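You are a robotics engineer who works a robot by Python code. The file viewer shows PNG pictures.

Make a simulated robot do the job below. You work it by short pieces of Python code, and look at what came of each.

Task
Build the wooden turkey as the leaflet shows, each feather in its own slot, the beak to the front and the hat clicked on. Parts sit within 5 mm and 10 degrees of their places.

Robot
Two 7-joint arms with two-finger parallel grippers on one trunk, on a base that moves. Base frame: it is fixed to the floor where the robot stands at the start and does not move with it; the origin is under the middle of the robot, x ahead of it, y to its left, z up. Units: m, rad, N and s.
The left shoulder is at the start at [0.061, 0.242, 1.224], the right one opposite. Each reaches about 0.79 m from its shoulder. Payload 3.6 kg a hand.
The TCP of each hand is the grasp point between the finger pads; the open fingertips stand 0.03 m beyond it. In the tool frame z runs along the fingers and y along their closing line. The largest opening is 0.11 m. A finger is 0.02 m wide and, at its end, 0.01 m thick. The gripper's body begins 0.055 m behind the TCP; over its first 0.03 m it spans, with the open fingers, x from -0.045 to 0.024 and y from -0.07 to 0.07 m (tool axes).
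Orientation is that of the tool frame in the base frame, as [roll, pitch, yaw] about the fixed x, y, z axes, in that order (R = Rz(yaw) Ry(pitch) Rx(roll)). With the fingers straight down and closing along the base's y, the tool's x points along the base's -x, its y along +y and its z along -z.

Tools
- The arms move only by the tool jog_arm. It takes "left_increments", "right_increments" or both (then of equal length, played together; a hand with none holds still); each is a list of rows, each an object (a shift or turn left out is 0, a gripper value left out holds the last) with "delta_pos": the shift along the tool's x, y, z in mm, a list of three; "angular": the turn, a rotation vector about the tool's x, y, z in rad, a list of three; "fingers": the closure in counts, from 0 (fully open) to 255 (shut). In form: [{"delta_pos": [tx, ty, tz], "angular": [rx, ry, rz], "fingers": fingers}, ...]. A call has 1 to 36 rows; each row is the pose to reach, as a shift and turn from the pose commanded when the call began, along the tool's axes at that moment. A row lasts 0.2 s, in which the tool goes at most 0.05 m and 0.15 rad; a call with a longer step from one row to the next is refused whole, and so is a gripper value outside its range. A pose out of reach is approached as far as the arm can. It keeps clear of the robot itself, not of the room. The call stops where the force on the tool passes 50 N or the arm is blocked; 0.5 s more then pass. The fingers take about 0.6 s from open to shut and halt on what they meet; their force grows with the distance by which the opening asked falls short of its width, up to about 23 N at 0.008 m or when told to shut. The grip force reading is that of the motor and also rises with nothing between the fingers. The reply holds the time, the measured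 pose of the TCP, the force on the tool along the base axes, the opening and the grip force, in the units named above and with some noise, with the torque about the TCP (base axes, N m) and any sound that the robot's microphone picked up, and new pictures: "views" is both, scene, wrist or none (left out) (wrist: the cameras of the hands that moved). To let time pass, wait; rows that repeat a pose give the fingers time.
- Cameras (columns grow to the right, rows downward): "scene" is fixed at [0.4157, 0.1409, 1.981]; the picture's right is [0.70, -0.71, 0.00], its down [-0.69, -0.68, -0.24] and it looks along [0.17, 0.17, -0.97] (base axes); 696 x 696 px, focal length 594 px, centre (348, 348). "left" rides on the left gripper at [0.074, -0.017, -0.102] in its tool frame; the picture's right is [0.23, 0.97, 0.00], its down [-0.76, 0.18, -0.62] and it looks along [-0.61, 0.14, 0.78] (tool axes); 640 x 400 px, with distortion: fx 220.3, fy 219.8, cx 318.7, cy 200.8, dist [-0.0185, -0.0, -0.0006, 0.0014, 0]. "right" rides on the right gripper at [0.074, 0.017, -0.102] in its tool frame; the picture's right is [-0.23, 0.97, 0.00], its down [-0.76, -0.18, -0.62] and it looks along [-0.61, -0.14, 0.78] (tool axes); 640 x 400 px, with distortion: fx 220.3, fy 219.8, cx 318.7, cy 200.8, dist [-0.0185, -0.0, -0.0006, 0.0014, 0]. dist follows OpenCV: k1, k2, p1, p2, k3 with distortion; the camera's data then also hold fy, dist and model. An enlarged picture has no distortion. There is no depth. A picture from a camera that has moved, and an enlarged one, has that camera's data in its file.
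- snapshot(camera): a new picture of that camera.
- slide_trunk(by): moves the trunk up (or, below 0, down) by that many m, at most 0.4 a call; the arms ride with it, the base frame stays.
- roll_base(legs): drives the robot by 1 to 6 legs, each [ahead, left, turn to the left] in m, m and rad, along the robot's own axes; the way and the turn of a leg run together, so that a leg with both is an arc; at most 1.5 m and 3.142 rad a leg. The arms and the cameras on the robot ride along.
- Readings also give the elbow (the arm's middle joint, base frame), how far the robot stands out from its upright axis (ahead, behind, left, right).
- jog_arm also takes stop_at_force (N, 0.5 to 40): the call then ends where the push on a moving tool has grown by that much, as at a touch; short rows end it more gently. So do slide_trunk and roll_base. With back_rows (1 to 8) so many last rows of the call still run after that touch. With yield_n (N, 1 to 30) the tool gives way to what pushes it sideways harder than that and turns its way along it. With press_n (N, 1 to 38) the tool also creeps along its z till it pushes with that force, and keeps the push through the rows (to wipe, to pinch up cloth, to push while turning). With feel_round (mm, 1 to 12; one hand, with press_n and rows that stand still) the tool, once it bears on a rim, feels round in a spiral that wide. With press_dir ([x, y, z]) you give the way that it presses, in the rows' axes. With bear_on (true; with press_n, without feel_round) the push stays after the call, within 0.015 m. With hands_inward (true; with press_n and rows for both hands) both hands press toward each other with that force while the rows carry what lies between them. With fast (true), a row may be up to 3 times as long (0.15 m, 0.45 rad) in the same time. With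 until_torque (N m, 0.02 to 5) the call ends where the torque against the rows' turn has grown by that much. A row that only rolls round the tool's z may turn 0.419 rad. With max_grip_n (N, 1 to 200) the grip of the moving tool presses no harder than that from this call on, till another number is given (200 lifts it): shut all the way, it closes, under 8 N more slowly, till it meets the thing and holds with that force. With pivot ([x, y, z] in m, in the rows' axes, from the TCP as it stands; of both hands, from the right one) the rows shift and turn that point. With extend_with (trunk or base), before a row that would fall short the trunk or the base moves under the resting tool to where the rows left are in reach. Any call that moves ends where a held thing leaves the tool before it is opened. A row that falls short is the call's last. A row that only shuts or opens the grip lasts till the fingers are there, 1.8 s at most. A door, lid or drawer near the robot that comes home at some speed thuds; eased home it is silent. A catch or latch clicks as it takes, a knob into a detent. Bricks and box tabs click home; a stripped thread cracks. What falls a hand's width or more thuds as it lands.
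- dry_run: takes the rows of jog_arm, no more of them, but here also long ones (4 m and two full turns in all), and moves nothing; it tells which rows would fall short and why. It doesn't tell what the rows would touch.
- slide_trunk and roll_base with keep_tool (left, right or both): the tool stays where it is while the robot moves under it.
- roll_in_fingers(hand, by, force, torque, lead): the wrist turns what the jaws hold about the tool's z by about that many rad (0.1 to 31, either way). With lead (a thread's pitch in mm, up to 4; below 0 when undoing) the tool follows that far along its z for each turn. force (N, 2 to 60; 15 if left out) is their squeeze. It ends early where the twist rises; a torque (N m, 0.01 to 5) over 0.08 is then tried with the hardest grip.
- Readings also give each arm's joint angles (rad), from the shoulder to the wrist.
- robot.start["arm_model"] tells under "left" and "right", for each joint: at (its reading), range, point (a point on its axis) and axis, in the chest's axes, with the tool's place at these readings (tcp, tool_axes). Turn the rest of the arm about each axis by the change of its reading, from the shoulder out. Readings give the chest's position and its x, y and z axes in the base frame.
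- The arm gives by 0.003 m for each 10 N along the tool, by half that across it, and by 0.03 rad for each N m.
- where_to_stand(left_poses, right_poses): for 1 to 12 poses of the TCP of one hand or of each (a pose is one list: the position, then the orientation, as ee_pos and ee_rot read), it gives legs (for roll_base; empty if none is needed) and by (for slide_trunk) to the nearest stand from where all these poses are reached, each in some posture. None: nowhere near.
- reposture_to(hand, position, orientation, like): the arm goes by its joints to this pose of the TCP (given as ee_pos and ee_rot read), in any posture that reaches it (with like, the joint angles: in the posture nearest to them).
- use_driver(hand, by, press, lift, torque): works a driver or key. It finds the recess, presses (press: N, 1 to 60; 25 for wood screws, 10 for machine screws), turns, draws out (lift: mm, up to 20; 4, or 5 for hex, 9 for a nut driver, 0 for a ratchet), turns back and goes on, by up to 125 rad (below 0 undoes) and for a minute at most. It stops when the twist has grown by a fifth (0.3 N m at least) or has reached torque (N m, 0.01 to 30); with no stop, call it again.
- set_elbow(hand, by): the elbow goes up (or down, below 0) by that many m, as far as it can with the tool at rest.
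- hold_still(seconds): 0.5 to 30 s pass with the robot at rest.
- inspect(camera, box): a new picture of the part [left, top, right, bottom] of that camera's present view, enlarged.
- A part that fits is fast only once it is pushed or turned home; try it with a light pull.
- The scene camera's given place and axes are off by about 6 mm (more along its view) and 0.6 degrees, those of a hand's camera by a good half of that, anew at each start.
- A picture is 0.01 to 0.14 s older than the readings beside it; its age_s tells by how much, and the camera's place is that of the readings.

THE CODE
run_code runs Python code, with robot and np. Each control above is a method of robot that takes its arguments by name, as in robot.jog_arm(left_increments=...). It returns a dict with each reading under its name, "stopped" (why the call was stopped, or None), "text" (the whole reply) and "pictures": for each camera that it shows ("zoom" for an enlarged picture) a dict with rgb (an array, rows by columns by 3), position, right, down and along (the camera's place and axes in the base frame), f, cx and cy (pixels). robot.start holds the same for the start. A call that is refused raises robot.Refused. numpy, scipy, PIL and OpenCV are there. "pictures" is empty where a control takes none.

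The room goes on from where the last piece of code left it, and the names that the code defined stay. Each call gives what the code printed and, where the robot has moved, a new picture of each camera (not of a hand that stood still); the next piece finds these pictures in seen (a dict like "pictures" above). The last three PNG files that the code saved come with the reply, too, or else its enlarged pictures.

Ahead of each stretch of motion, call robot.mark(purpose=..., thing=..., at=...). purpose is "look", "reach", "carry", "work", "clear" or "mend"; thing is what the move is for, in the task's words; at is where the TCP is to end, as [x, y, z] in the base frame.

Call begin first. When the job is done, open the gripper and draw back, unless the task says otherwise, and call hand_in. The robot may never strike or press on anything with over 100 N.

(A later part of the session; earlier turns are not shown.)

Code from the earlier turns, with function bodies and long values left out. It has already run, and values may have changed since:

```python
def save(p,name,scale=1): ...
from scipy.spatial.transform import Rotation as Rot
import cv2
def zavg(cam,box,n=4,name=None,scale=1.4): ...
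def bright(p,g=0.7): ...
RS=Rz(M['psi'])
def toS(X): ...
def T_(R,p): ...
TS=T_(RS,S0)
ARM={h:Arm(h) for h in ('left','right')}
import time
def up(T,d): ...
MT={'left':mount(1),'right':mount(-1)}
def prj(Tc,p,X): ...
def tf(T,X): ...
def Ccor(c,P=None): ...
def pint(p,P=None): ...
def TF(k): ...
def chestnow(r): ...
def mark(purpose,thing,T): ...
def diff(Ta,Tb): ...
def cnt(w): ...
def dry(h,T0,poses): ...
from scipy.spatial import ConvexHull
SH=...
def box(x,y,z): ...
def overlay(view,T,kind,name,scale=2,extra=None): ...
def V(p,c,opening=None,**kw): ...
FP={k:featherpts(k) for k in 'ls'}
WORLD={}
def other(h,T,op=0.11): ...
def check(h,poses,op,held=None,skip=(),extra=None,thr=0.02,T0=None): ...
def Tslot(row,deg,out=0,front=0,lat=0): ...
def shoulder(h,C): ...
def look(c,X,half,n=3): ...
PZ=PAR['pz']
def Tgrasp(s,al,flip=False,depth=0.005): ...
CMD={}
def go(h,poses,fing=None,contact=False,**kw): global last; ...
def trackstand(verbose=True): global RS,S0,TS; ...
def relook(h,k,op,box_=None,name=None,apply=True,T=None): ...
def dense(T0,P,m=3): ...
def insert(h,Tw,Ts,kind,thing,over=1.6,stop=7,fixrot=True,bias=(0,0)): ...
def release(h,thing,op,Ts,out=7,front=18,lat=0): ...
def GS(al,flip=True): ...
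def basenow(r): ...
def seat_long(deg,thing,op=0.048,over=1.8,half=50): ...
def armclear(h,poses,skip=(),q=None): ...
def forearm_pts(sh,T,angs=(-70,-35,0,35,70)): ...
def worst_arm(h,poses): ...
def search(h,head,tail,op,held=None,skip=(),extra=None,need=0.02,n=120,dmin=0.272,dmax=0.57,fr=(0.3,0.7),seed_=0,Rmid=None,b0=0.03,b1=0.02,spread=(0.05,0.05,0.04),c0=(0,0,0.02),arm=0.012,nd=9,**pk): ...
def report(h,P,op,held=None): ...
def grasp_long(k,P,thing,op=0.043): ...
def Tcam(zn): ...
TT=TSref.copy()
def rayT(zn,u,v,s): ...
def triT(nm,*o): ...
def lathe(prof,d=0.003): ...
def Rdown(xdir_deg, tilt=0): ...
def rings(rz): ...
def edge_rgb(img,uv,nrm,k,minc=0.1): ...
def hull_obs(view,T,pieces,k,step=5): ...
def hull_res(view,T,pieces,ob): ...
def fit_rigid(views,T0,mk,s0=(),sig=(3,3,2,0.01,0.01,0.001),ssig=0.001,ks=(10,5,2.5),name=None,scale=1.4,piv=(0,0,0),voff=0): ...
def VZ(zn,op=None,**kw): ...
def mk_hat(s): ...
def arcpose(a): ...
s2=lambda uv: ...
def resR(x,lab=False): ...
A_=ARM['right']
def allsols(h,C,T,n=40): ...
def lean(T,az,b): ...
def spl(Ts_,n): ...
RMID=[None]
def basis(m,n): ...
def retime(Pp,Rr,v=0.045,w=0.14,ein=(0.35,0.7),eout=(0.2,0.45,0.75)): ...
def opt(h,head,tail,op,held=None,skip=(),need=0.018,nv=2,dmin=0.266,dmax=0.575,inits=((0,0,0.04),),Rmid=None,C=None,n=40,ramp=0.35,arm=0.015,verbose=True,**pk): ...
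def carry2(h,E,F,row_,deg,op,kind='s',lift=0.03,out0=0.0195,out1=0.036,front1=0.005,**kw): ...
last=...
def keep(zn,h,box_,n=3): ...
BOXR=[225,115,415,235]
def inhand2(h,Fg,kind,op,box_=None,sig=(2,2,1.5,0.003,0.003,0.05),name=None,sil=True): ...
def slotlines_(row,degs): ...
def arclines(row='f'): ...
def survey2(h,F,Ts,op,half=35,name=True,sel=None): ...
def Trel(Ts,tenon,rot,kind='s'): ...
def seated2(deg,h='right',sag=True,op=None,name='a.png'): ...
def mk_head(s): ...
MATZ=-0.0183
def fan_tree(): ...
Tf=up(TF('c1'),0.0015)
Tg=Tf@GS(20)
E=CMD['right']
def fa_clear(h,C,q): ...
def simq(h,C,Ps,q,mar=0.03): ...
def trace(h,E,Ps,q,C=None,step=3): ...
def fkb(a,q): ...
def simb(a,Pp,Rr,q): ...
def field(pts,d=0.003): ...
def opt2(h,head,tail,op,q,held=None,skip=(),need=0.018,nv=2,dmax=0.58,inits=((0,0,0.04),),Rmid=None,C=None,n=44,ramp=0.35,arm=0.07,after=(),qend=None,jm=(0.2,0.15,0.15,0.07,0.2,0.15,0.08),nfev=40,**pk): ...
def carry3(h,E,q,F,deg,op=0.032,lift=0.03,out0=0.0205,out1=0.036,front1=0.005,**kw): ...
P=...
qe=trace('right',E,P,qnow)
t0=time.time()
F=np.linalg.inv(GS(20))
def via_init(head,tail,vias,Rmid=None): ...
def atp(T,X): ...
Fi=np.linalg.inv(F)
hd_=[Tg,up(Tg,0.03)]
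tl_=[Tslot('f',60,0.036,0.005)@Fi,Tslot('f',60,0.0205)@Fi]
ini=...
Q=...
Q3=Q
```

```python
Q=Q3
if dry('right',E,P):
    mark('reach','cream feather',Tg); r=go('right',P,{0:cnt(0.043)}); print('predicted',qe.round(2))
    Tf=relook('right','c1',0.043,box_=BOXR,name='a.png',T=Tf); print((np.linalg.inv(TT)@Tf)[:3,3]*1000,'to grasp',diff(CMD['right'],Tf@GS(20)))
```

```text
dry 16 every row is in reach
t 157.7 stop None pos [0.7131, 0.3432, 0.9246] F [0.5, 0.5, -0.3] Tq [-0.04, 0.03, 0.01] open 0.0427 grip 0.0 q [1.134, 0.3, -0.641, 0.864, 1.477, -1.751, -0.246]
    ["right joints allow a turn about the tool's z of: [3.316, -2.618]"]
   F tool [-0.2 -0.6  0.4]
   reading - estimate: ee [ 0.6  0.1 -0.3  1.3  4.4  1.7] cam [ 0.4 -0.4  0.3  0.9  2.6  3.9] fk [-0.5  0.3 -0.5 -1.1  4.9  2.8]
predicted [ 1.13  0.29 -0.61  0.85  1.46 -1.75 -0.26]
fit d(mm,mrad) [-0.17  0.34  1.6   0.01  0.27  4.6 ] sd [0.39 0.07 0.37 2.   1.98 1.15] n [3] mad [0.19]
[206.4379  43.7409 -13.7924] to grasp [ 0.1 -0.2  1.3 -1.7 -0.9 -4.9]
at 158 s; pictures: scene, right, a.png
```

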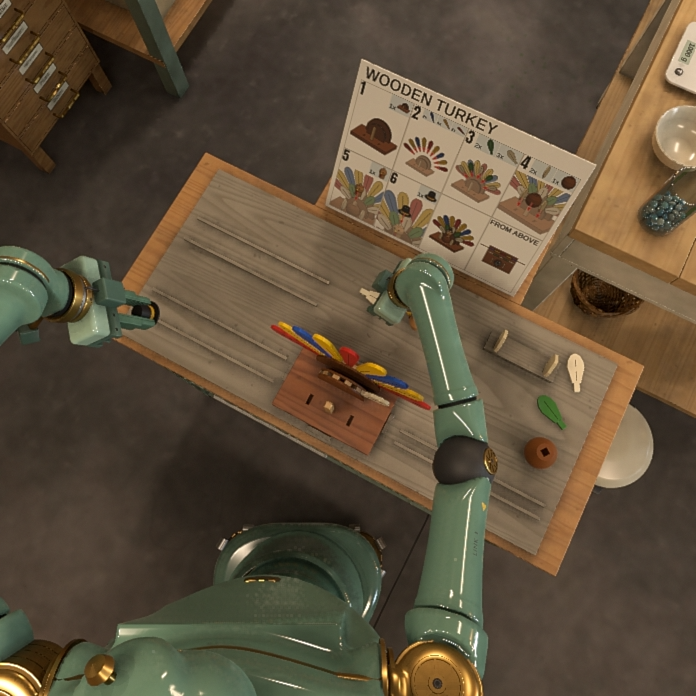

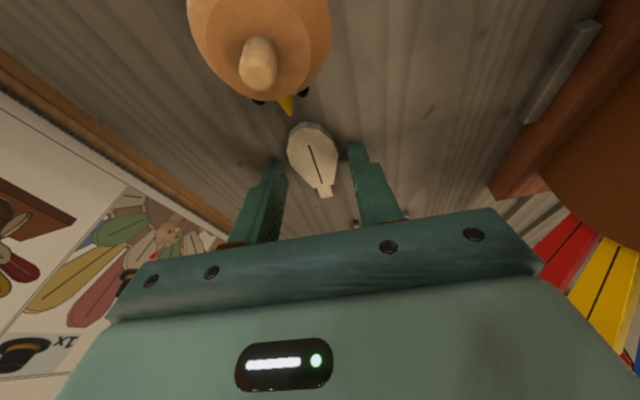

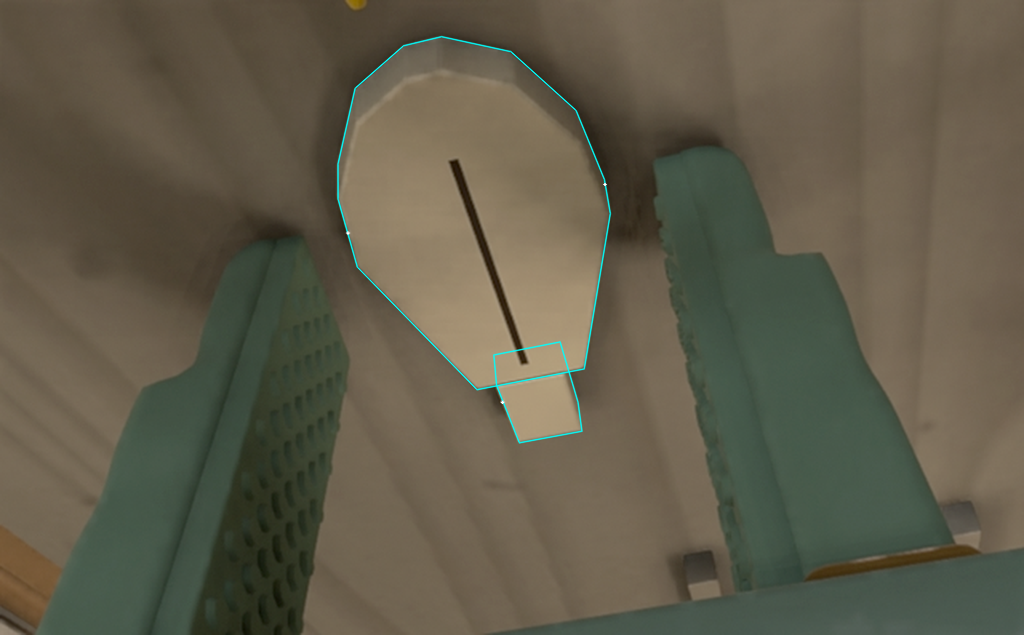

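```python
keep('r6h','right',[170,0,350,112])
Tg=up(Tf@GS(20),-0.0011); Tg[:3,3]+=Tf[:3,0]*(-0.0007)
r=go('right',[Tg],contact=True)
Tf2=relook('right','c1',0.043,box_=BOXR,name='a.png',T=Tf); print((np.linalg.inv(TT)@Tf2)[:3,3]*1000,'to grasp',diff(CMD['right'],Tf2@GS(20)))
```

```text
t 158.1 stop None pos [0.7134, 0.3436, 0.9241] F [1.0, -1.9, 4.1] Tq [-0.09, 0.04, 0.02] open 0.0427 grip 0.2 q [1.14, 0.295, -0.641, 0.848, 1.475, -1.745, -0.264]
    ["right joints allow a turn about the tool's z of: [3.316, -2.618]"]
   F tool [ 0.6 -0.5 -4.6]
   reading - estimate: ee [ 0.7 -0.1 -2.3  0.2  4.3 -0.9] cam [ 1.5 -0.1 -0.7  0.4  4.9  1.1] fk [-0.7 -0.4 -3.   0.2  4.4 -0. ]
fit d(mm,mrad) [-0.78 -0.31 -1.63 -0.02 -0.06 -2.04] sd [0.38 0.07 0.36 2.   1.94 1.14] n [3] mad [0.29]
[206.2201  44.528  -15.4195] to grasp [0.1 0.3 0.5 0.7 0.1 1.9]
at 158 s; pictures: scene, a.png
```

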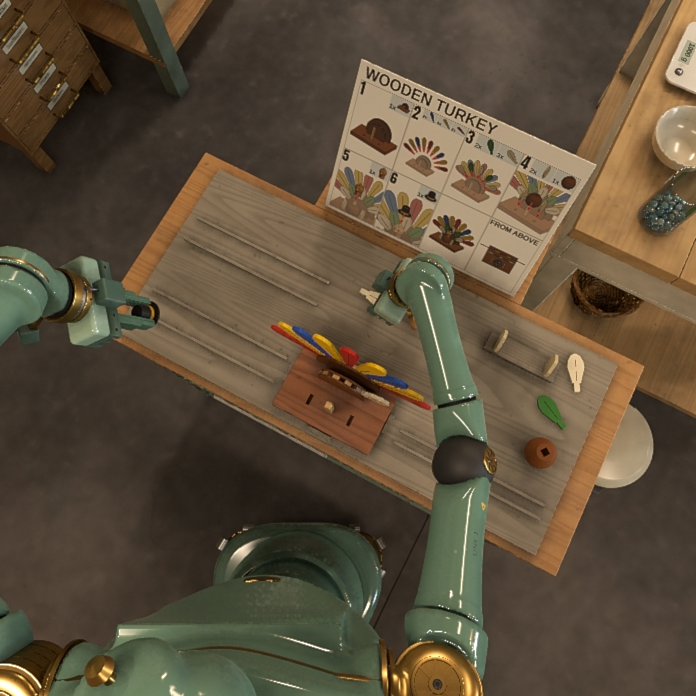

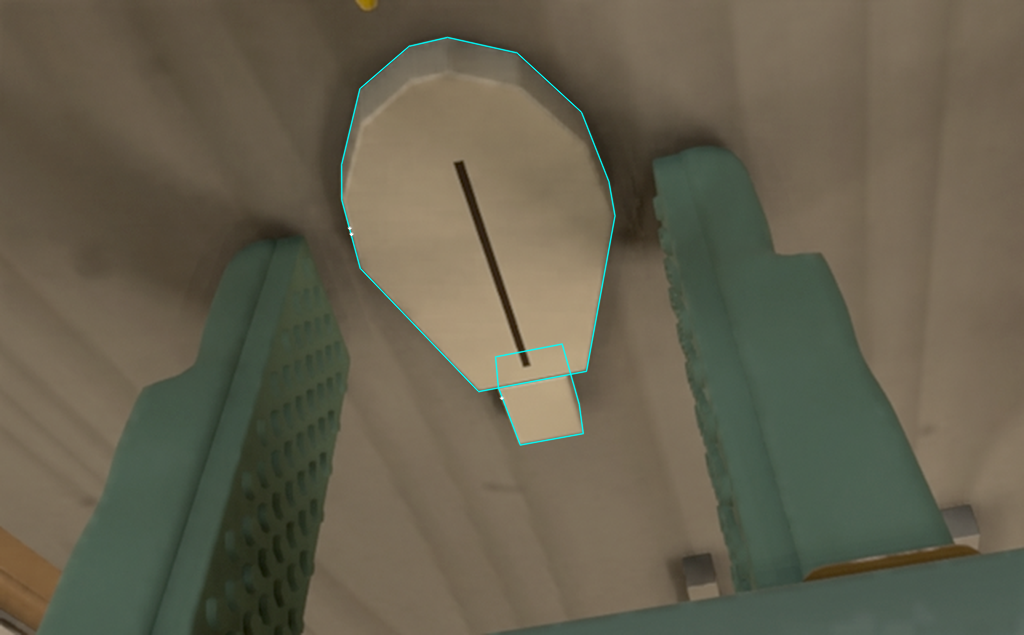

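```python
Tg=up(CMD['right'],0.0011)
r=go('right',[Tg,Tg],{1:255},contact=True); del WORLD['c1']
F=inhand2('right',np.linalg.inv(GS(20)),'s',r['right_opening'],sil=False,name='a.png')
```

```text
t 158.9 stop None pos [0.7134, 0.3452, 0.9231] F [-1.2, 0.7, 2.1] Tq [0.02, -0.01, 0.01] open 0.0307 grip 22.9 q [1.14, 0.295, -0.641, 0.85, 1.475, -1.749, -0.26]
    ["right joints allow a turn about the tool's z of: [3.316, -2.618]"]
   F tool [-1.6  1.  -1.6]
   reading - estimate: ee [-0.  -0.5  0.2  0.2  6.3 -0.9] cam [ 0.4 -0.7 -0.5 -0.1  6.6  1.1] fk [-0.6 -0.3 -1.7 -0.5  7.1  0.2]
fit d(mm,mrad) [ 0.67  0.12 -0.2  -0.    0.07  2.26] sd [0.47 0.08 0.44 3.   2.9  1.21] n [0] mad [None]
vs plan [ 0.7  0.  -0.2 -0.   0.1  2.3]
at 159 s; pictures: scene, right, a.png
```

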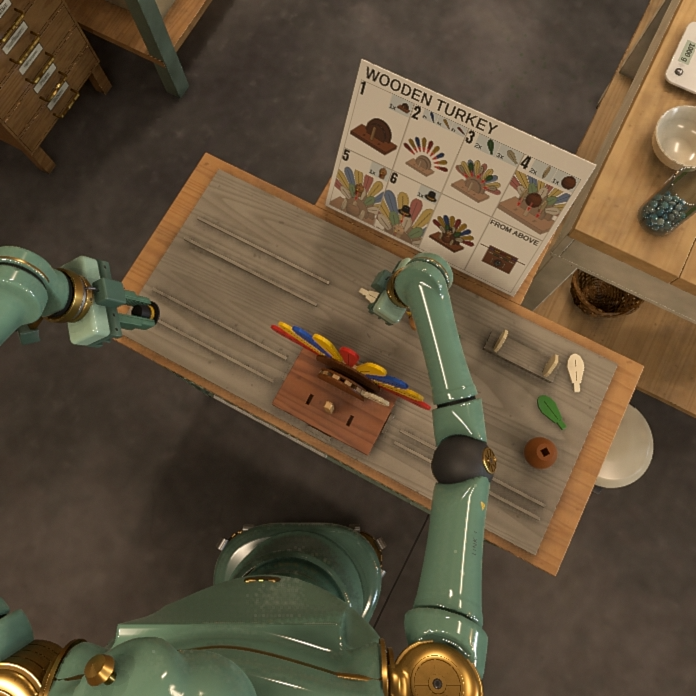

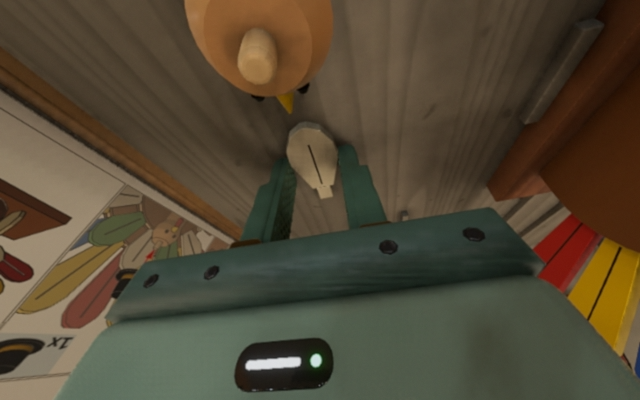

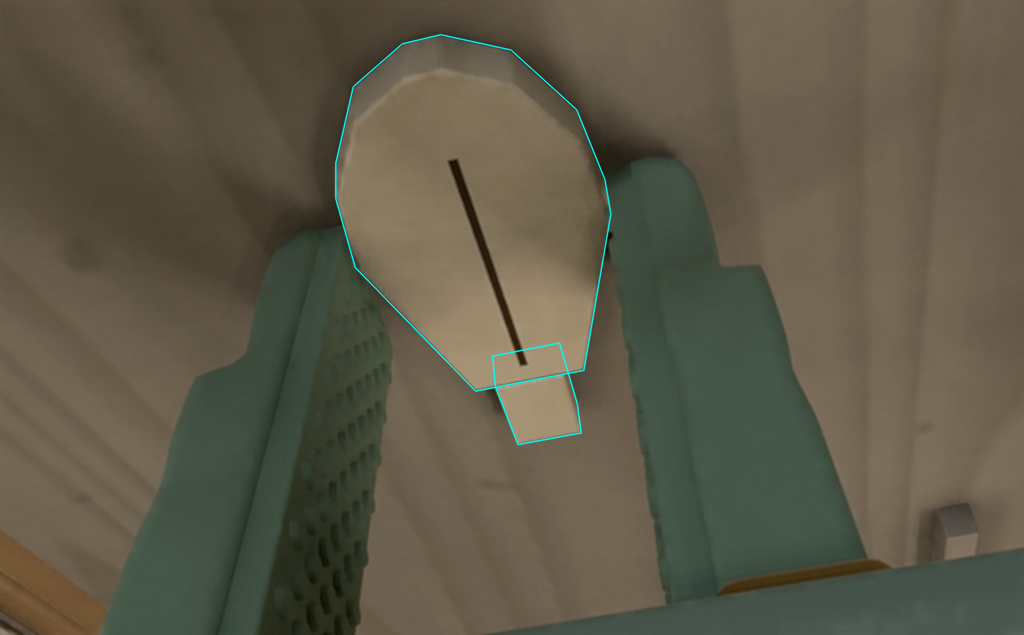

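```python
E=CMD['right']; qnow=np.array(last['right_joint angles']); Fi=np.linalg.inv(F)
hd_=[E,up(E,0.03)]; tl_=[Tslot('f',60,0.036,0.005)@Fi,Tslot('f',60,0.0205)@Fi]
ini=via_init(hd_,tl_,[atp(Q3[11],[0.17,0.07,0.17]),atp(Q3[18],[0.03,0.10,0.27]),atp(Q3[22],[-0.02,0.1,0.17])])
Q=carry3('right',E,qnow,F,60,nv=3,inits=[ini],arm=0.066,nfev=50,n=50,need=0.02)
trace('right',E,Q,qnow,step=4); check('right',dense(E,Q,2),0.032,held=tf(F,FP['s']),thr=0.016,extra=other('left',CMD['left']))
ok=dry('right',E,Q+[Tslot('f',60,0.01)@Fi,Tslot('f',60,-0.002)@Fi,Tslot('f',60,0.007,0.018)@Fi])
```

```text
opt 47.8 rows 25.6 L 0.491 turn 3.46 wrist 0.464..0.570 short 0.0002 arm 0.069 margins [1.2  0.06 0.19 0.82 0.68 0.12 1.74] qend [ 1.69 -0.35 -2.38  1.43  2.18 -2.71 -0.38]
rows 28 err 0.0000 margin [1.2  0.1  0.25 0.86 0.76 0.12 1.74] arm axis to fan 0.073 max step 0.17
   [0.203 0.013 0.026] [ 1.15  0.3  -0.64  0.89  1.49 -1.78 -0.25] elbow [-0.02 -0.23  0.18] fan 0.073
   [0.189 0.037 0.072] [ 1.2   0.29 -0.76  1.08  1.42 -1.92 -0.42] elbow [-0.02 -0.22  0.19] fan 0.078
   [0.172 0.063 0.106] [ 1.22  0.29 -0.87  1.27  1.31 -1.94 -0.71] elbow [-0.02 -0.22  0.2 ] fan 0.077
   [0.142 0.085 0.149] [ 1.28  0.29 -0.96  1.44  1.32 -2.02 -1.03] elbow [-0.01 -0.22  0.21] fan 0.098
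   [0.093 0.099 0.205] [ 1.43  0.24 -1.04  1.53  1.57 -2.31 -1.25] elbow [-0.01 -0.2   0.25] fan 0.129
   [0.015 0.11  0.215] [ 1.7   0.1  -1.45  1.58  2.04 -2.66 -1.  ] elbow [-0.02 -0.15  0.33] fan 0.182
   [-0.009  0.102  0.113] [ 1.73 -0.2  -2.08  1.47  2.08 -2.73 -0.58] elbow [-0.07 -0.08  0.32] fan 0.170
   [-0.007  0.087  0.069] [ 1.65 -0.3  -2.32  1.37  2.1  -2.74 -0.46] elbow [-0.1  -0.06  0.29] fan 0.167
clear(56 rows) 0:fing-table 9,held-table 7 | 1:fing-table 15,held-table 14 | 53:held-arcf 12 | 54:held-arcf 8 | 55:held-arcf 4
dry 31 every row is in reach
at 159 s; pictures: scene
```

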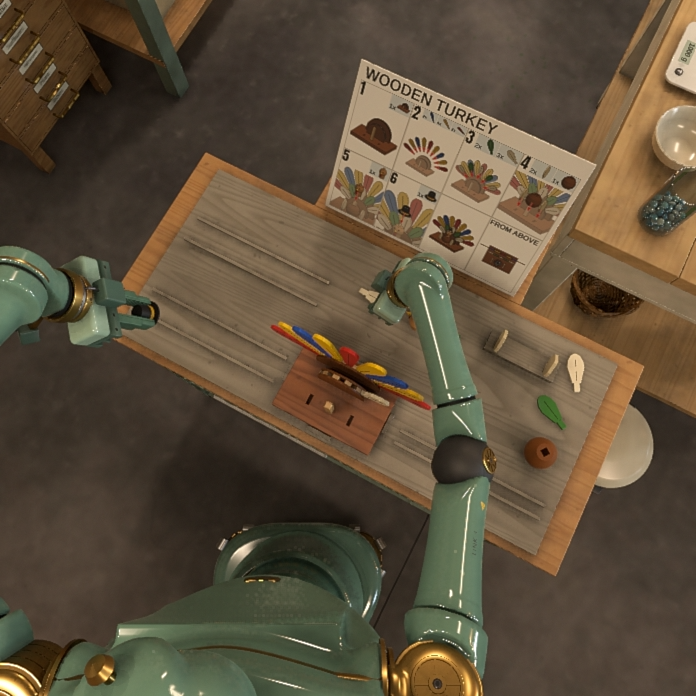

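```python
trackstand()
if ok:
    mark('carry','cream feather',Q[-1]); r=go('right',Q)
    Ts=Tslot('f',60); Fw,Tw=survey2('right',F,Ts,r['right_opening'])
```

```text
stand moved (mm,mm,mrad) [ 1.01  1.05 -1.54] n 9 mad 0.24
t 165.0 stop None pos [0.4887, 0.3554, 0.9795] F [0.7, 0.1, 0.6] Tq [0.0, 0.03, 0.0] open 0.0304 grip 22.8 q [1.714, -0.347, -2.382, 1.375, 2.072, -2.59, -0.552]
    ["right joints allow a turn about the tool's z of: [3.491, -2.618]"]
   F tool [0.4 0.6 0.6]
   reading - estimate: ee [-0.3  0.2 -0.7  0.8 -2.7  0.6] cam [-1.5 -1.   0.7  1.3 -2.4  0.6] fk [ 1.2  1.6 -0.9  1.7 -2.4  0.4]
fit d(mm,mrad) [ -0.58   0.23  -0.54 -14.24   2.48   2.92] sd [0.2  0.04 0.21 8.55 2.69 1.42] n [129] mad [0.23]
in hand [ -0.6   0.1  -0.5 -14.2   2.5   2.9]
chain tenon(out,lat,front) [ 3.59  0.14 -0.38] rot [-15.8   5.4   3.2]
fit d(mm,mrad) [-0.06 -0.12 -0.1  46.08 -2.75  0.37] sd [0.3  0.7  0.15 7.05 2.89 4.02] n [94] mad [0.57]
scene tenon(out,lat,front) [ 3.53 -0.   -0.61] rot [30.2  2.8  3.4]
at 165 s; pictures: scene, right, a.png, ovs.png
```

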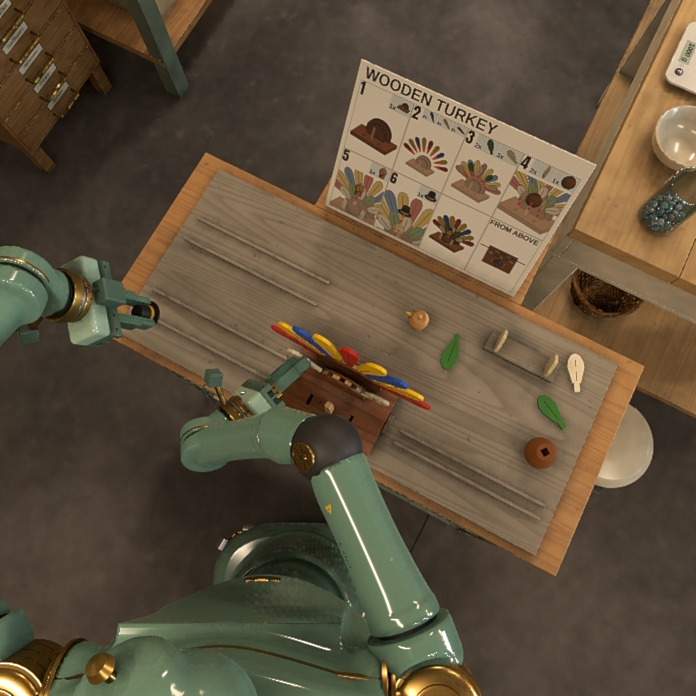

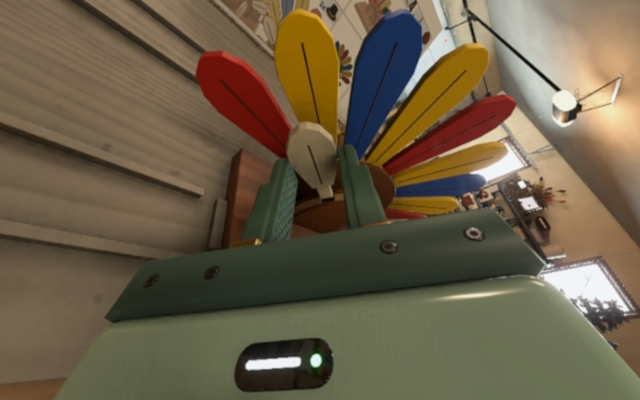

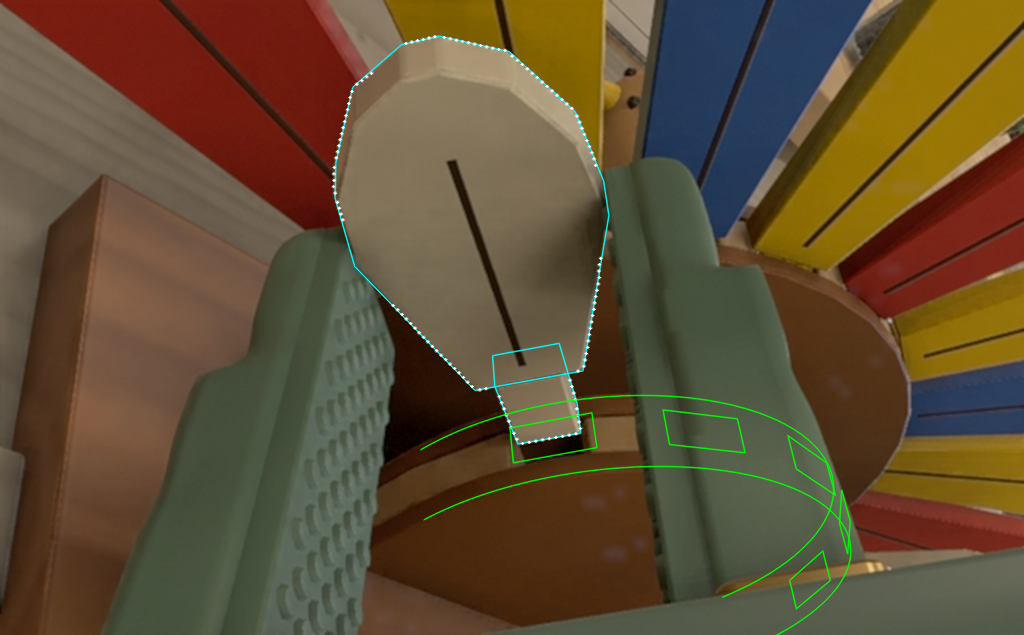

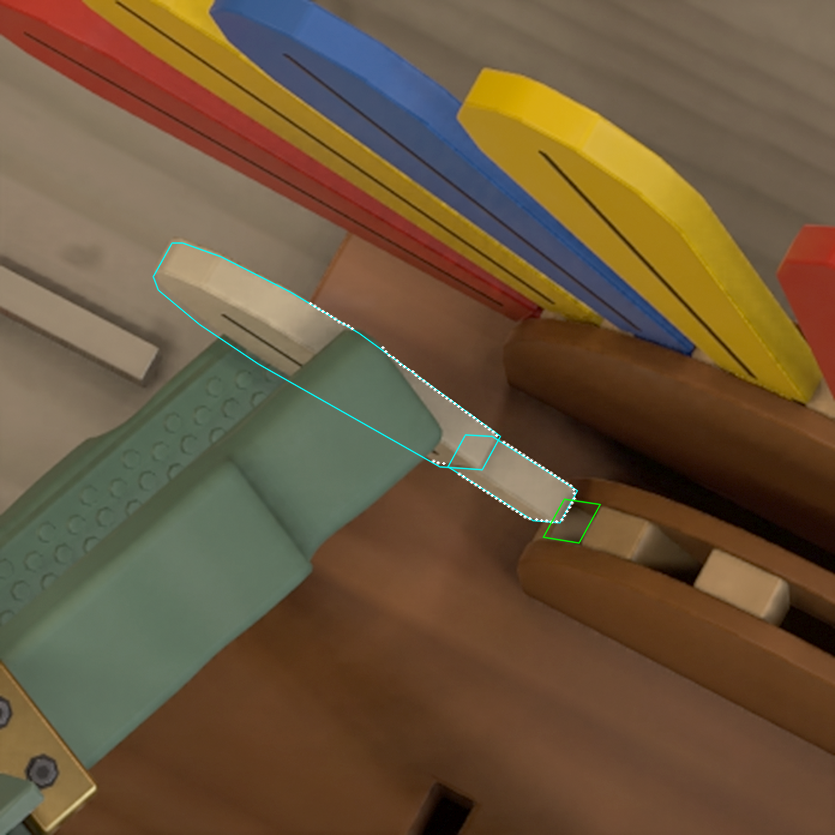

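```python
SH['s']['t']=0.006; SH['s']['tt']=0.0059
Fw,Tw=survey2('right',Fw,Ts,0.0304,name=False)
D=np.linalg.inv(Ts)@Tw; ten=tf(D,[-SH['s']['tl'],0,0])[0]*1000; ro=Rot.from_matrix(D[:3,:3]).as_rotvec()*1000
Tw=Trel(Ts,ten,[0,ro[1],ro[2]]); Fm=np.linalg.inv(CMD['right'])@Tw
check('right',[Tslot('f',60,o)@np.linalg.inv(Fm) for o in(0.008,0,-0.0023)],0.045,thr=0.02)
E=CMD['right']
if abs(ten[2]+0.6)<0.5 and dry('right',E,[Tslot('f',60,*o)@np.linalg.inv(Fm) for o in((0.018,),(0.008,),(-0.0023,),(0.005,0.018))]):
    r,Fm,d=insert('right',Tw,Ts,'s','cream feather',over=1.6,stop=6)
    print('force in slot axes',(Ts[:3,:3].T@np.array(r['right_contact_force'])).round(1))
    save(bright(zavg('right',BOXR,n=2)),'a.png',1.6)
```

```text
fit d(mm,mrad) [-0.25  0.05 -0.25 -2.32 -1.51  0.62] sd [0.21 0.05 0.22 9.5  2.77 1.5 ] n [126] mad [0.25]
in hand [-0.2  0.  -0.3 -2.3 -1.5  0.6]
chain tenon(out,lat,front) [ 3.34  0.15 -0.71] rot [-18.2   3.9   3.8]
fit d(mm,mrad) [ 0.15 -0.03 -0.16 16.89  5.51 -0.34] sd [0.3  0.68 0.14 6.2  2.62 4.02] n [94] mad [0.38]
scene tenon(out,lat,front) [ 3.49  0.14 -0.61] rot [-1.3  9.5  3.4]
clear(3 rows) 0:body-plate 14 | 1:fing-arcf 19,body-plate 10 | 2:fing-arcf 16,body-plate 9
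dry 4 every row is in reach
t 166.8 stop None pos [0.4931, 0.3377, 0.9699] F [-1.8, 2.0, 1.6] Tq [-0.01, 0.01, 0.09] open 0.0304 grip 22.7 q [1.721, -0.333, -2.429, 1.45, 2.072, -2.564, -0.489]
    ["right joints allow a turn about the tool's z of: [3.491, -2.618]"]
   F tool [ 2.4  0.2 -2. ]
   reading - estimate: ee [ 1.   0.7 -1.1  0.7  1.9  0.7] cam [ 1.5  0.3 -0.7 -1.8  2.2 -0.1] fk [ 1.7  0.9 -0.6  0.7  0.4  1.9]
   shoulder from rim (reading) [-0.5 -0.5  0.4]
force in slot axes [ 2.9 -0.2  1.1]
at 167 s; pictures: scene, right, ovs.png, a.png
```

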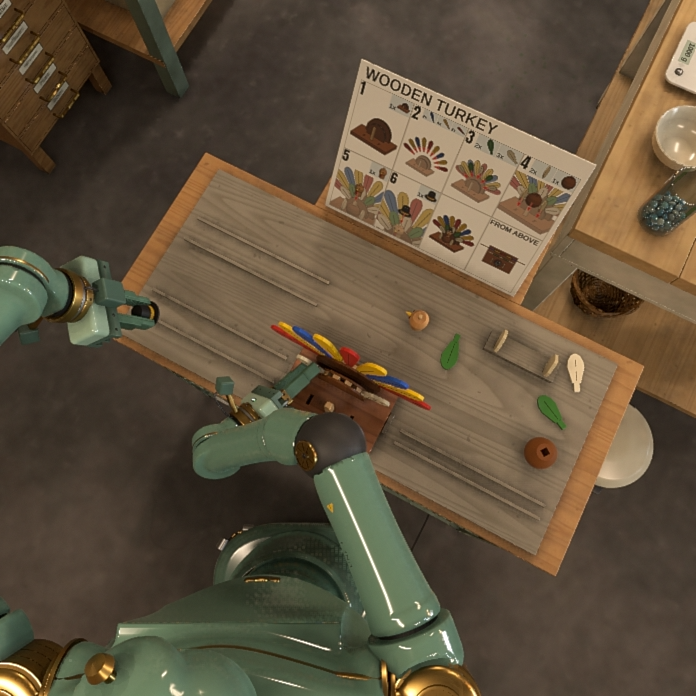

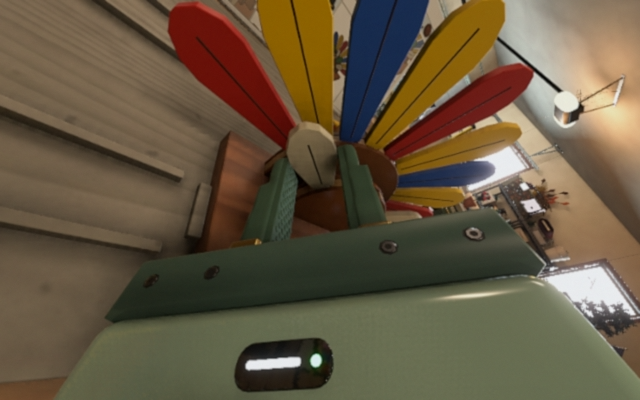

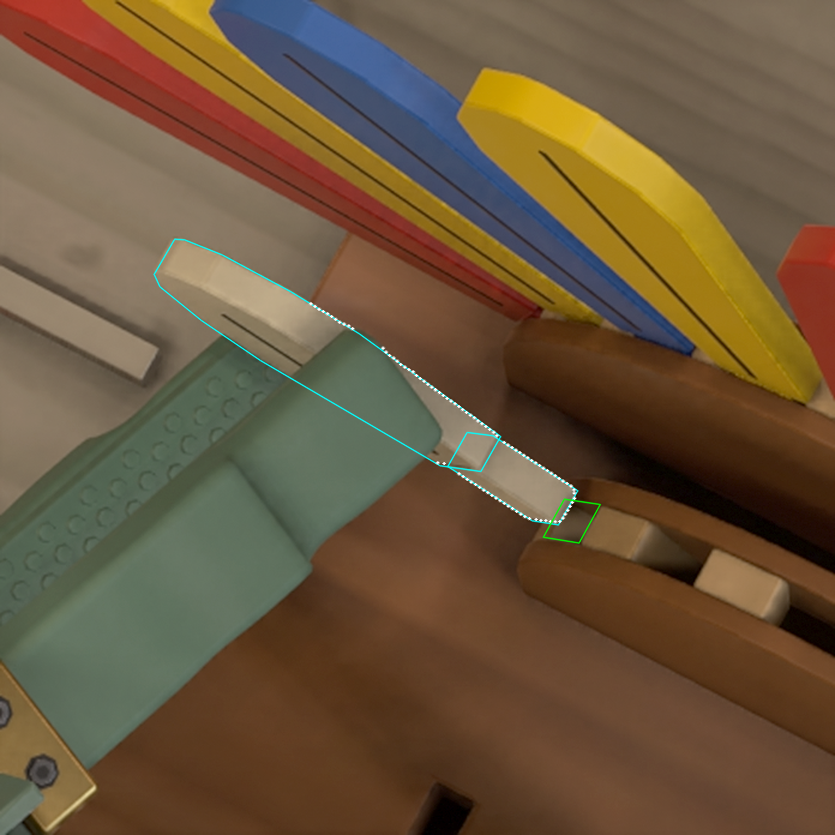

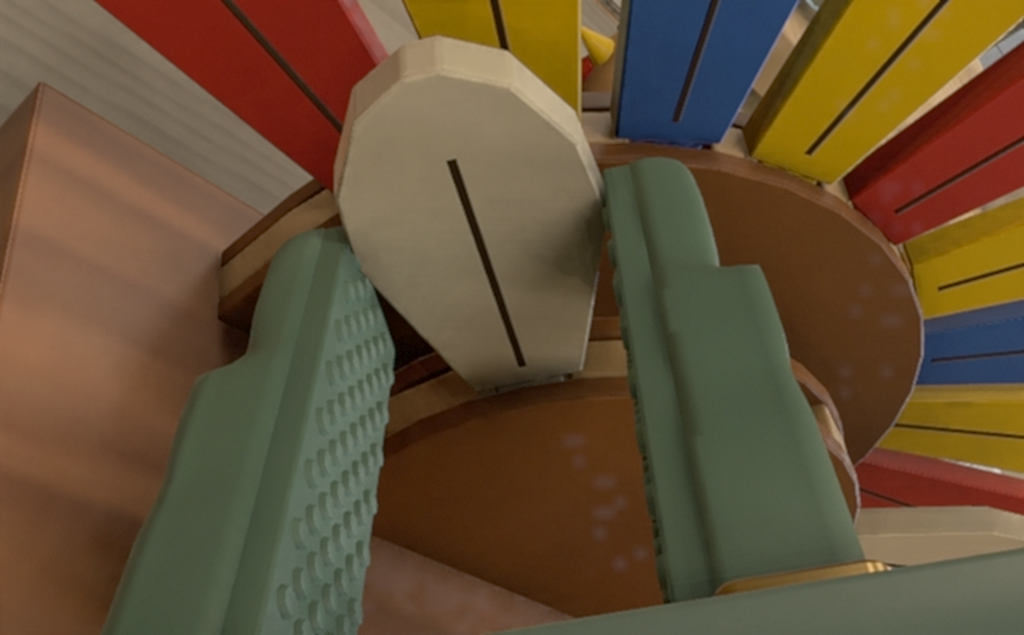

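```python
r=release('right','cream feather',0.046,Ts,out=6,front=18); trackstand()
Tin=seated2(60)
def GV(flip=True,s=0.0425): return up_f(Tgrasp(s,0,flip,depth=0.002),0.0004)
def up_f(G,d): G=G.copy(); G[2,3]+=d; return G
for k in ['g1','g2','c3']:
    for flip in (True,False):
        T=up(TF(k),0.0017)@GV(flip); print(k,flip,end=' '); check('right',[T],0.04,skip=[k],thr=0.03); print('   arm',worst_arm('right',[T]).round(3))
for deg in (30,-30,0):
    for flip in (True,False):
        print(deg,flip,end=' '); check('right',[Tslot('f',deg,-0.002)@GV(flip)],0.036,thr=0.03)
```

```text
t 168.2 stop None pos [0.4735, 0.3358, 0.9716] F [-0.6, 0.4, -1.0] Tq [0.01, 0.03, -0.02] open 0.0464 grip 0.1 q [1.749, -0.391, -2.445, 1.464, 2.145, -2.56, -0.454]
    ["right joints allow a turn about the tool's z of: [3.491, -2.618]"]
   F tool [-0.2 -1.1 -0.4]
   reading - estimate: ee [-0.8  0.1 -1.7  0.3  3.8 -1. ] cam [-0.8 -0.   0.   1.1  2.7 -0.9] fk [ 0.6  1.9 -0.5  0.1  2.   1.4]
stand moved (mm,mm,mrad) [ 0.99  0.49 -0.61] n 8 mad 0.27
fit d(mm,mrad) [  0.23   1.31   0.04 -26.85  -1.     8.05] sd [0.19 0.09 0.21 8.49 5.93 2.59] n [138] mad [0.24]
f 60 tenon(out,lat,front) [-15.93   0.77   0.03] rot [-26.8  -1.8  68. ]
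g1 True clear(1 rows) 0:fing-table 1,cam-in-54 2
   arm [-0.001]
g1 False clear(1 rows) 0:fing-table 1,body-wl 26
   arm [-0.001]
g2 True clear(1 rows) 0:fing-holder 6,fing-table 1,body-wr 19
   arm [0.066]
g2 False clear(1 rows) 0:fing-holder 6,fing-table 1,body-wr 23
   arm [0.066]
c3 True clear(1 rows) 0:fing-holder 4,fing-table 1,body-wr 18
   arm [0.138]
c3 False clear(1 rows) 0:fing-holder 4,fing-table 1,body-wr 18
   arm [0.138]
30 True clear(1 rows) 0:fing-inf60 3,body-post 28
30 False clear(1 rows) 0:fing-inf60 3,body-post 28,cam-plate 24,cam-table 2
-30 True clear(1 rows) 0:fing-inf-60 2,body-post 28
-30 False clear(1 rows) 0:fing-inf-60 2,body-post 28,cam-plate 24,cam-table 21
0 True clear(1 rows) 0:fing-in-18 23,body-post 28
0 False clear(1 rows) 0:fing-in-18 23,body-post 26,cam-plate 24,cam-table 20
at 168 s; pictures: scene, right, a.png
```

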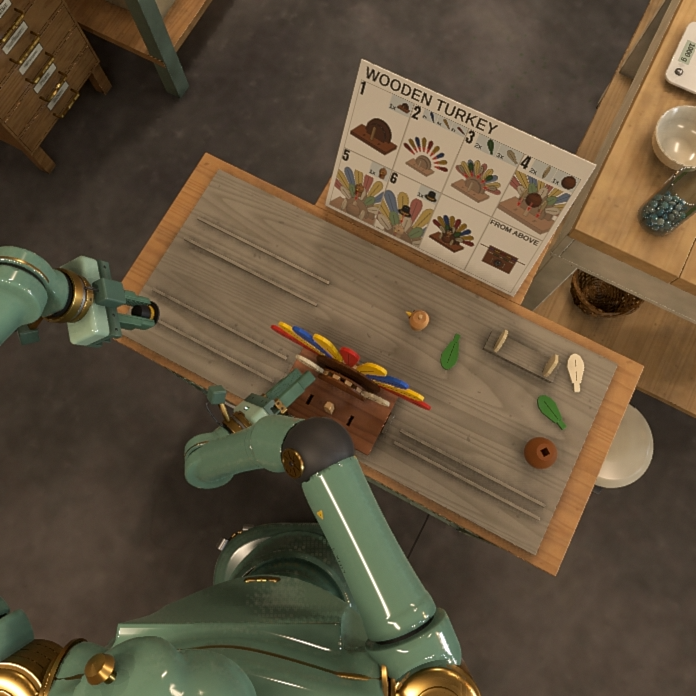

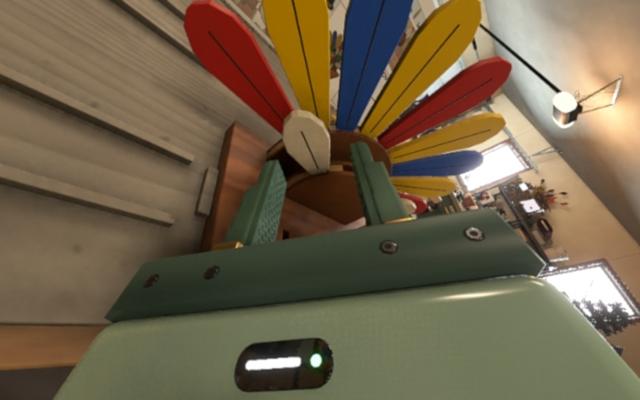

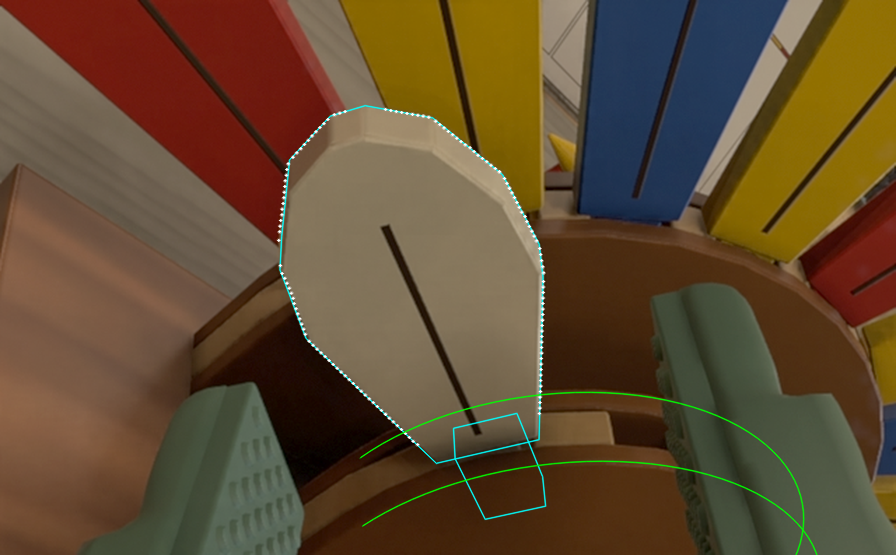

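```python
C=chestnow(last); print(toS(shoulder('right',C)))
def family(h,C,T,q,n=60,st=0.08):
    a=ARM[h]; Tc=np.linalg.inv(C)@T; out=[]; lo,hi=a.lo.copy(),a.hi.copy(); a.lo=lo-[0,0,0,0,9,0.28,9]; a.hi=hi+[0,0,0,0,9,0.28,9]
    try:
        q0_,e=a.ik(Tc,np.array(q,float),null=0,mar=0)
        for sg in(-1,1):
            q=q0_.copy(); nv_=None; o=[]
            for i in range(n):
                J=a.fk(q,True)[1]; nn=np.linalg.svd(J)[2][-1]; nn=nn*(np.sign(nn[2])*sg if nv_ is None else np.sign(nn@nv_)); nv_=nn
                q,e=a.ik(Tc,q+nn*st,it=6,null=0,mar=0)
                if e>1e-3: break
                o.append(q.copy())
            out=o[::-1]+[q0_] if sg<0 else out+o
    finally: a.lo,a.hi=lo,hi
    return out
def showfam(T,q,step=6):
    fam=family('right',C,T,q)
    for q in fam[::step]: print('   ',q.round(2),'elbow',toS(tf(C,A_.fk(q)[1][3])[0]).round(2),'ok' if (np.minimum(q-A_.lo,A_.hi-q)>0.02).all() else '')
print('g2 flip'); showfam(up(TF('g2'),0.0017)@GV(True),[1,1.2,-1,1.44,1.9,-1.7,-3.1],8)
print('f30 flip'); showfam(Tslot('f',30)@GV(True),[0.5,-0.1,-1,1.8,-0.4,-2.1,-1.7],8)
print('f-30 noflip'); showfam(Tslot('f',-30)@GV(False),[0.5,0.4,-1.2,2.1,-0.2,-2.1,-3.9],8)
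save(bright(look('scene',tf(CMD['right'],[[0.07,0,-0.09]]),40)),'a.png',1.3)
v=V(look('scene',tf(CMD['right'],[[0.07,0,-0.09]]),40),'scene'); cb=box((.058,.104),(-.003,.041),(-.13,-.085))+[0,0,PZ-0.03]; uv=prj(v['Tc'],pint(v['p']),tf(CMD['right'],cb)); hv=ConvexHull(uv).vertices
overlay(v,None,'s','a.png',1.3,[tf(CMD['right'],cb[np.r_[hv,hv[0]]])]+[tf(TT,[[x,-0.3,MATZ],[x,0.3,MATZ]]) for x in(-0.08,-0.1)])
```

```text
[-0.3007 -0.2936  0.3164]
g2 flip
    [ 2.07  1.13 -2.54  1.45  2.17 -1.17 -3.27] elbow [-0.04 -0.47  0.35] 
    [ 1.76  1.24 -2.06  1.45  2.04 -1.37 -3.17] elbow [-0.05 -0.49  0.31] 
    [ 1.4   1.27 -1.57  1.45  1.97 -1.53 -3.11] elbow [-0.06 -0.49  0.28] 
    [ 1.03  1.24 -1.08  1.45  1.9  -1.69 -3.05] elbow [-0.07 -0.5   0.25] 
    [ 0.72  1.13 -0.6   1.45  1.83 -1.92 -2.99] elbow [-0.08 -0.49  0.21] 
    [ 0.55  0.9  -0.16  1.45  1.73 -2.27 -2.92] elbow [-0.09 -0.46  0.15] ok
    [ 0.56  0.61  0.2   1.45  1.63 -2.69 -2.86] elbow [-0.1  -0.39  0.1 ] ok
    [ 0.67  0.33  0.51  1.45  1.4  -2.99 -2.93] elbow [-0.09 -0.31  0.08] 
    [ 0.77  0.19  0.69  1.45  0.95 -2.83 -3.29] elbow [-0.09 -0.27  0.09] 
    [ 0.88  0.08  0.86  1.45  0.52 -2.62 -3.64] elbow [-0.08 -0.23  0.11] 
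    [ 1.01 -0.01  1.06  1.45  0.1  -2.39 -3.97] elbow [-0.07 -0.19  0.13] 
f30 flip
    [ 1.    0.22 -1.6   1.81  0.88 -3.13 -0.52] elbow [-0.07 -0.22  0.12] 
    [ 0.93  0.22 -1.53  1.81  0.48 -2.81 -0.89] elbow [-0.08 -0.22  0.1 ] ok
    [ 0.79  0.2  -1.39  1.81  0.09 -2.52 -1.24] elbow [-0.11 -0.23  0.08] ok
    [ 0.62  0.15 -1.2   1.81 -0.29 -2.22 -1.57] elbow [-0.15 -0.24  0.05] ok
    [ 0.42  0.05 -0.99  1.81 -0.66 -1.89 -1.84] elbow [-0.21 -0.24  0.02] ok
    [ 0.22 -0.11 -0.77  1.81 -1.01 -1.53 -2.06] elbow [-0.28 -0.22  0.01] ok
    [ 0.04 -0.33 -0.56  1.81 -1.36 -1.16 -2.19] elbow [-0.35 -0.19  0.03] ok
f-30 noflip
    [ 0.88  0.48 -1.57  2.1   0.73 -3.13 -2.67] elbow [-0.07 -0.3   0.11] 
    [ 0.81  0.48 -1.5   2.1   0.35 -2.8  -3.04] elbow [-0.08 -0.31  0.09] 
    [ 0.65  0.46 -1.34  2.1  -0.02 -2.49 -3.4 ] elbow [-0.11 -0.32  0.07] 
    [ 0.45  0.4  -1.13  2.1  -0.37 -2.17 -3.72] elbow [-0.16 -0.33  0.04] 
    [ 0.24  0.27 -0.9   2.1  -0.68 -1.83 -4.  ] elbow [-0.22 -0.32  0.01] 
    [ 0.04  0.08 -0.69  2.1  -0.97 -1.45 -4.23] elbow [-0.3 -0.3  0. ] 
    [-0.13 -0.18 -0.49  2.1  -1.26 -1.04 -4.41] elbow [-0.38 -0.25  0.01]
at 168 s; pictures: a.png
```

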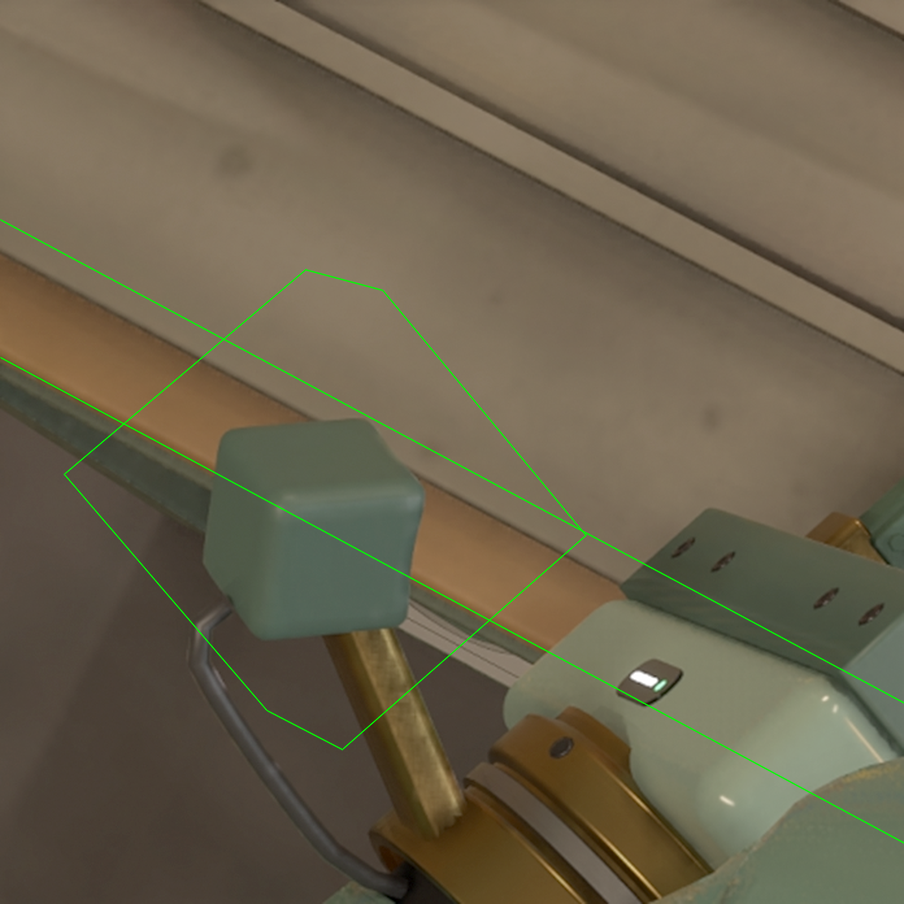

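```python
Tcm=MT['right']@Ccor('right'); Xc=tf(CMD['right'],[[0.075,0.02,-0.11]])
mk_c=lambda s:[(np.array([[a*s[0],b*s[1],c] for a in(-1,1) for b in(-1,1) for c in(-s[2],s[2])]),[])]
v1=V(look('scene',Xc,30),'scene'); v2=V(look('left',Xc,60),'left'); v2['Tc']=CMD['left']@MT['left']@Ccor('left')
T0=CMD['right']@Tcm@T_(np.eye(3),[0,0,-0.012])
def wire(T,s):
    c=np.array([[a*s[0],b*s[1],d*s[2]] for a in(-1,1) for b in(-1,1) for d in(-1,1)]); return [tf(T,c[[i,j]]) for i in range(8) for j in range(i) if bin(i^j).count('1')==1]
overlay(v1,None,'s','a.png',1.2,wire(T0,[.012,.012,.012])); overlay(v2,None,'s','b.png',1.6,wire(T0,[.012,.012,.012]))
```

```text
at 168 s; pictures: a.png, b.png
```

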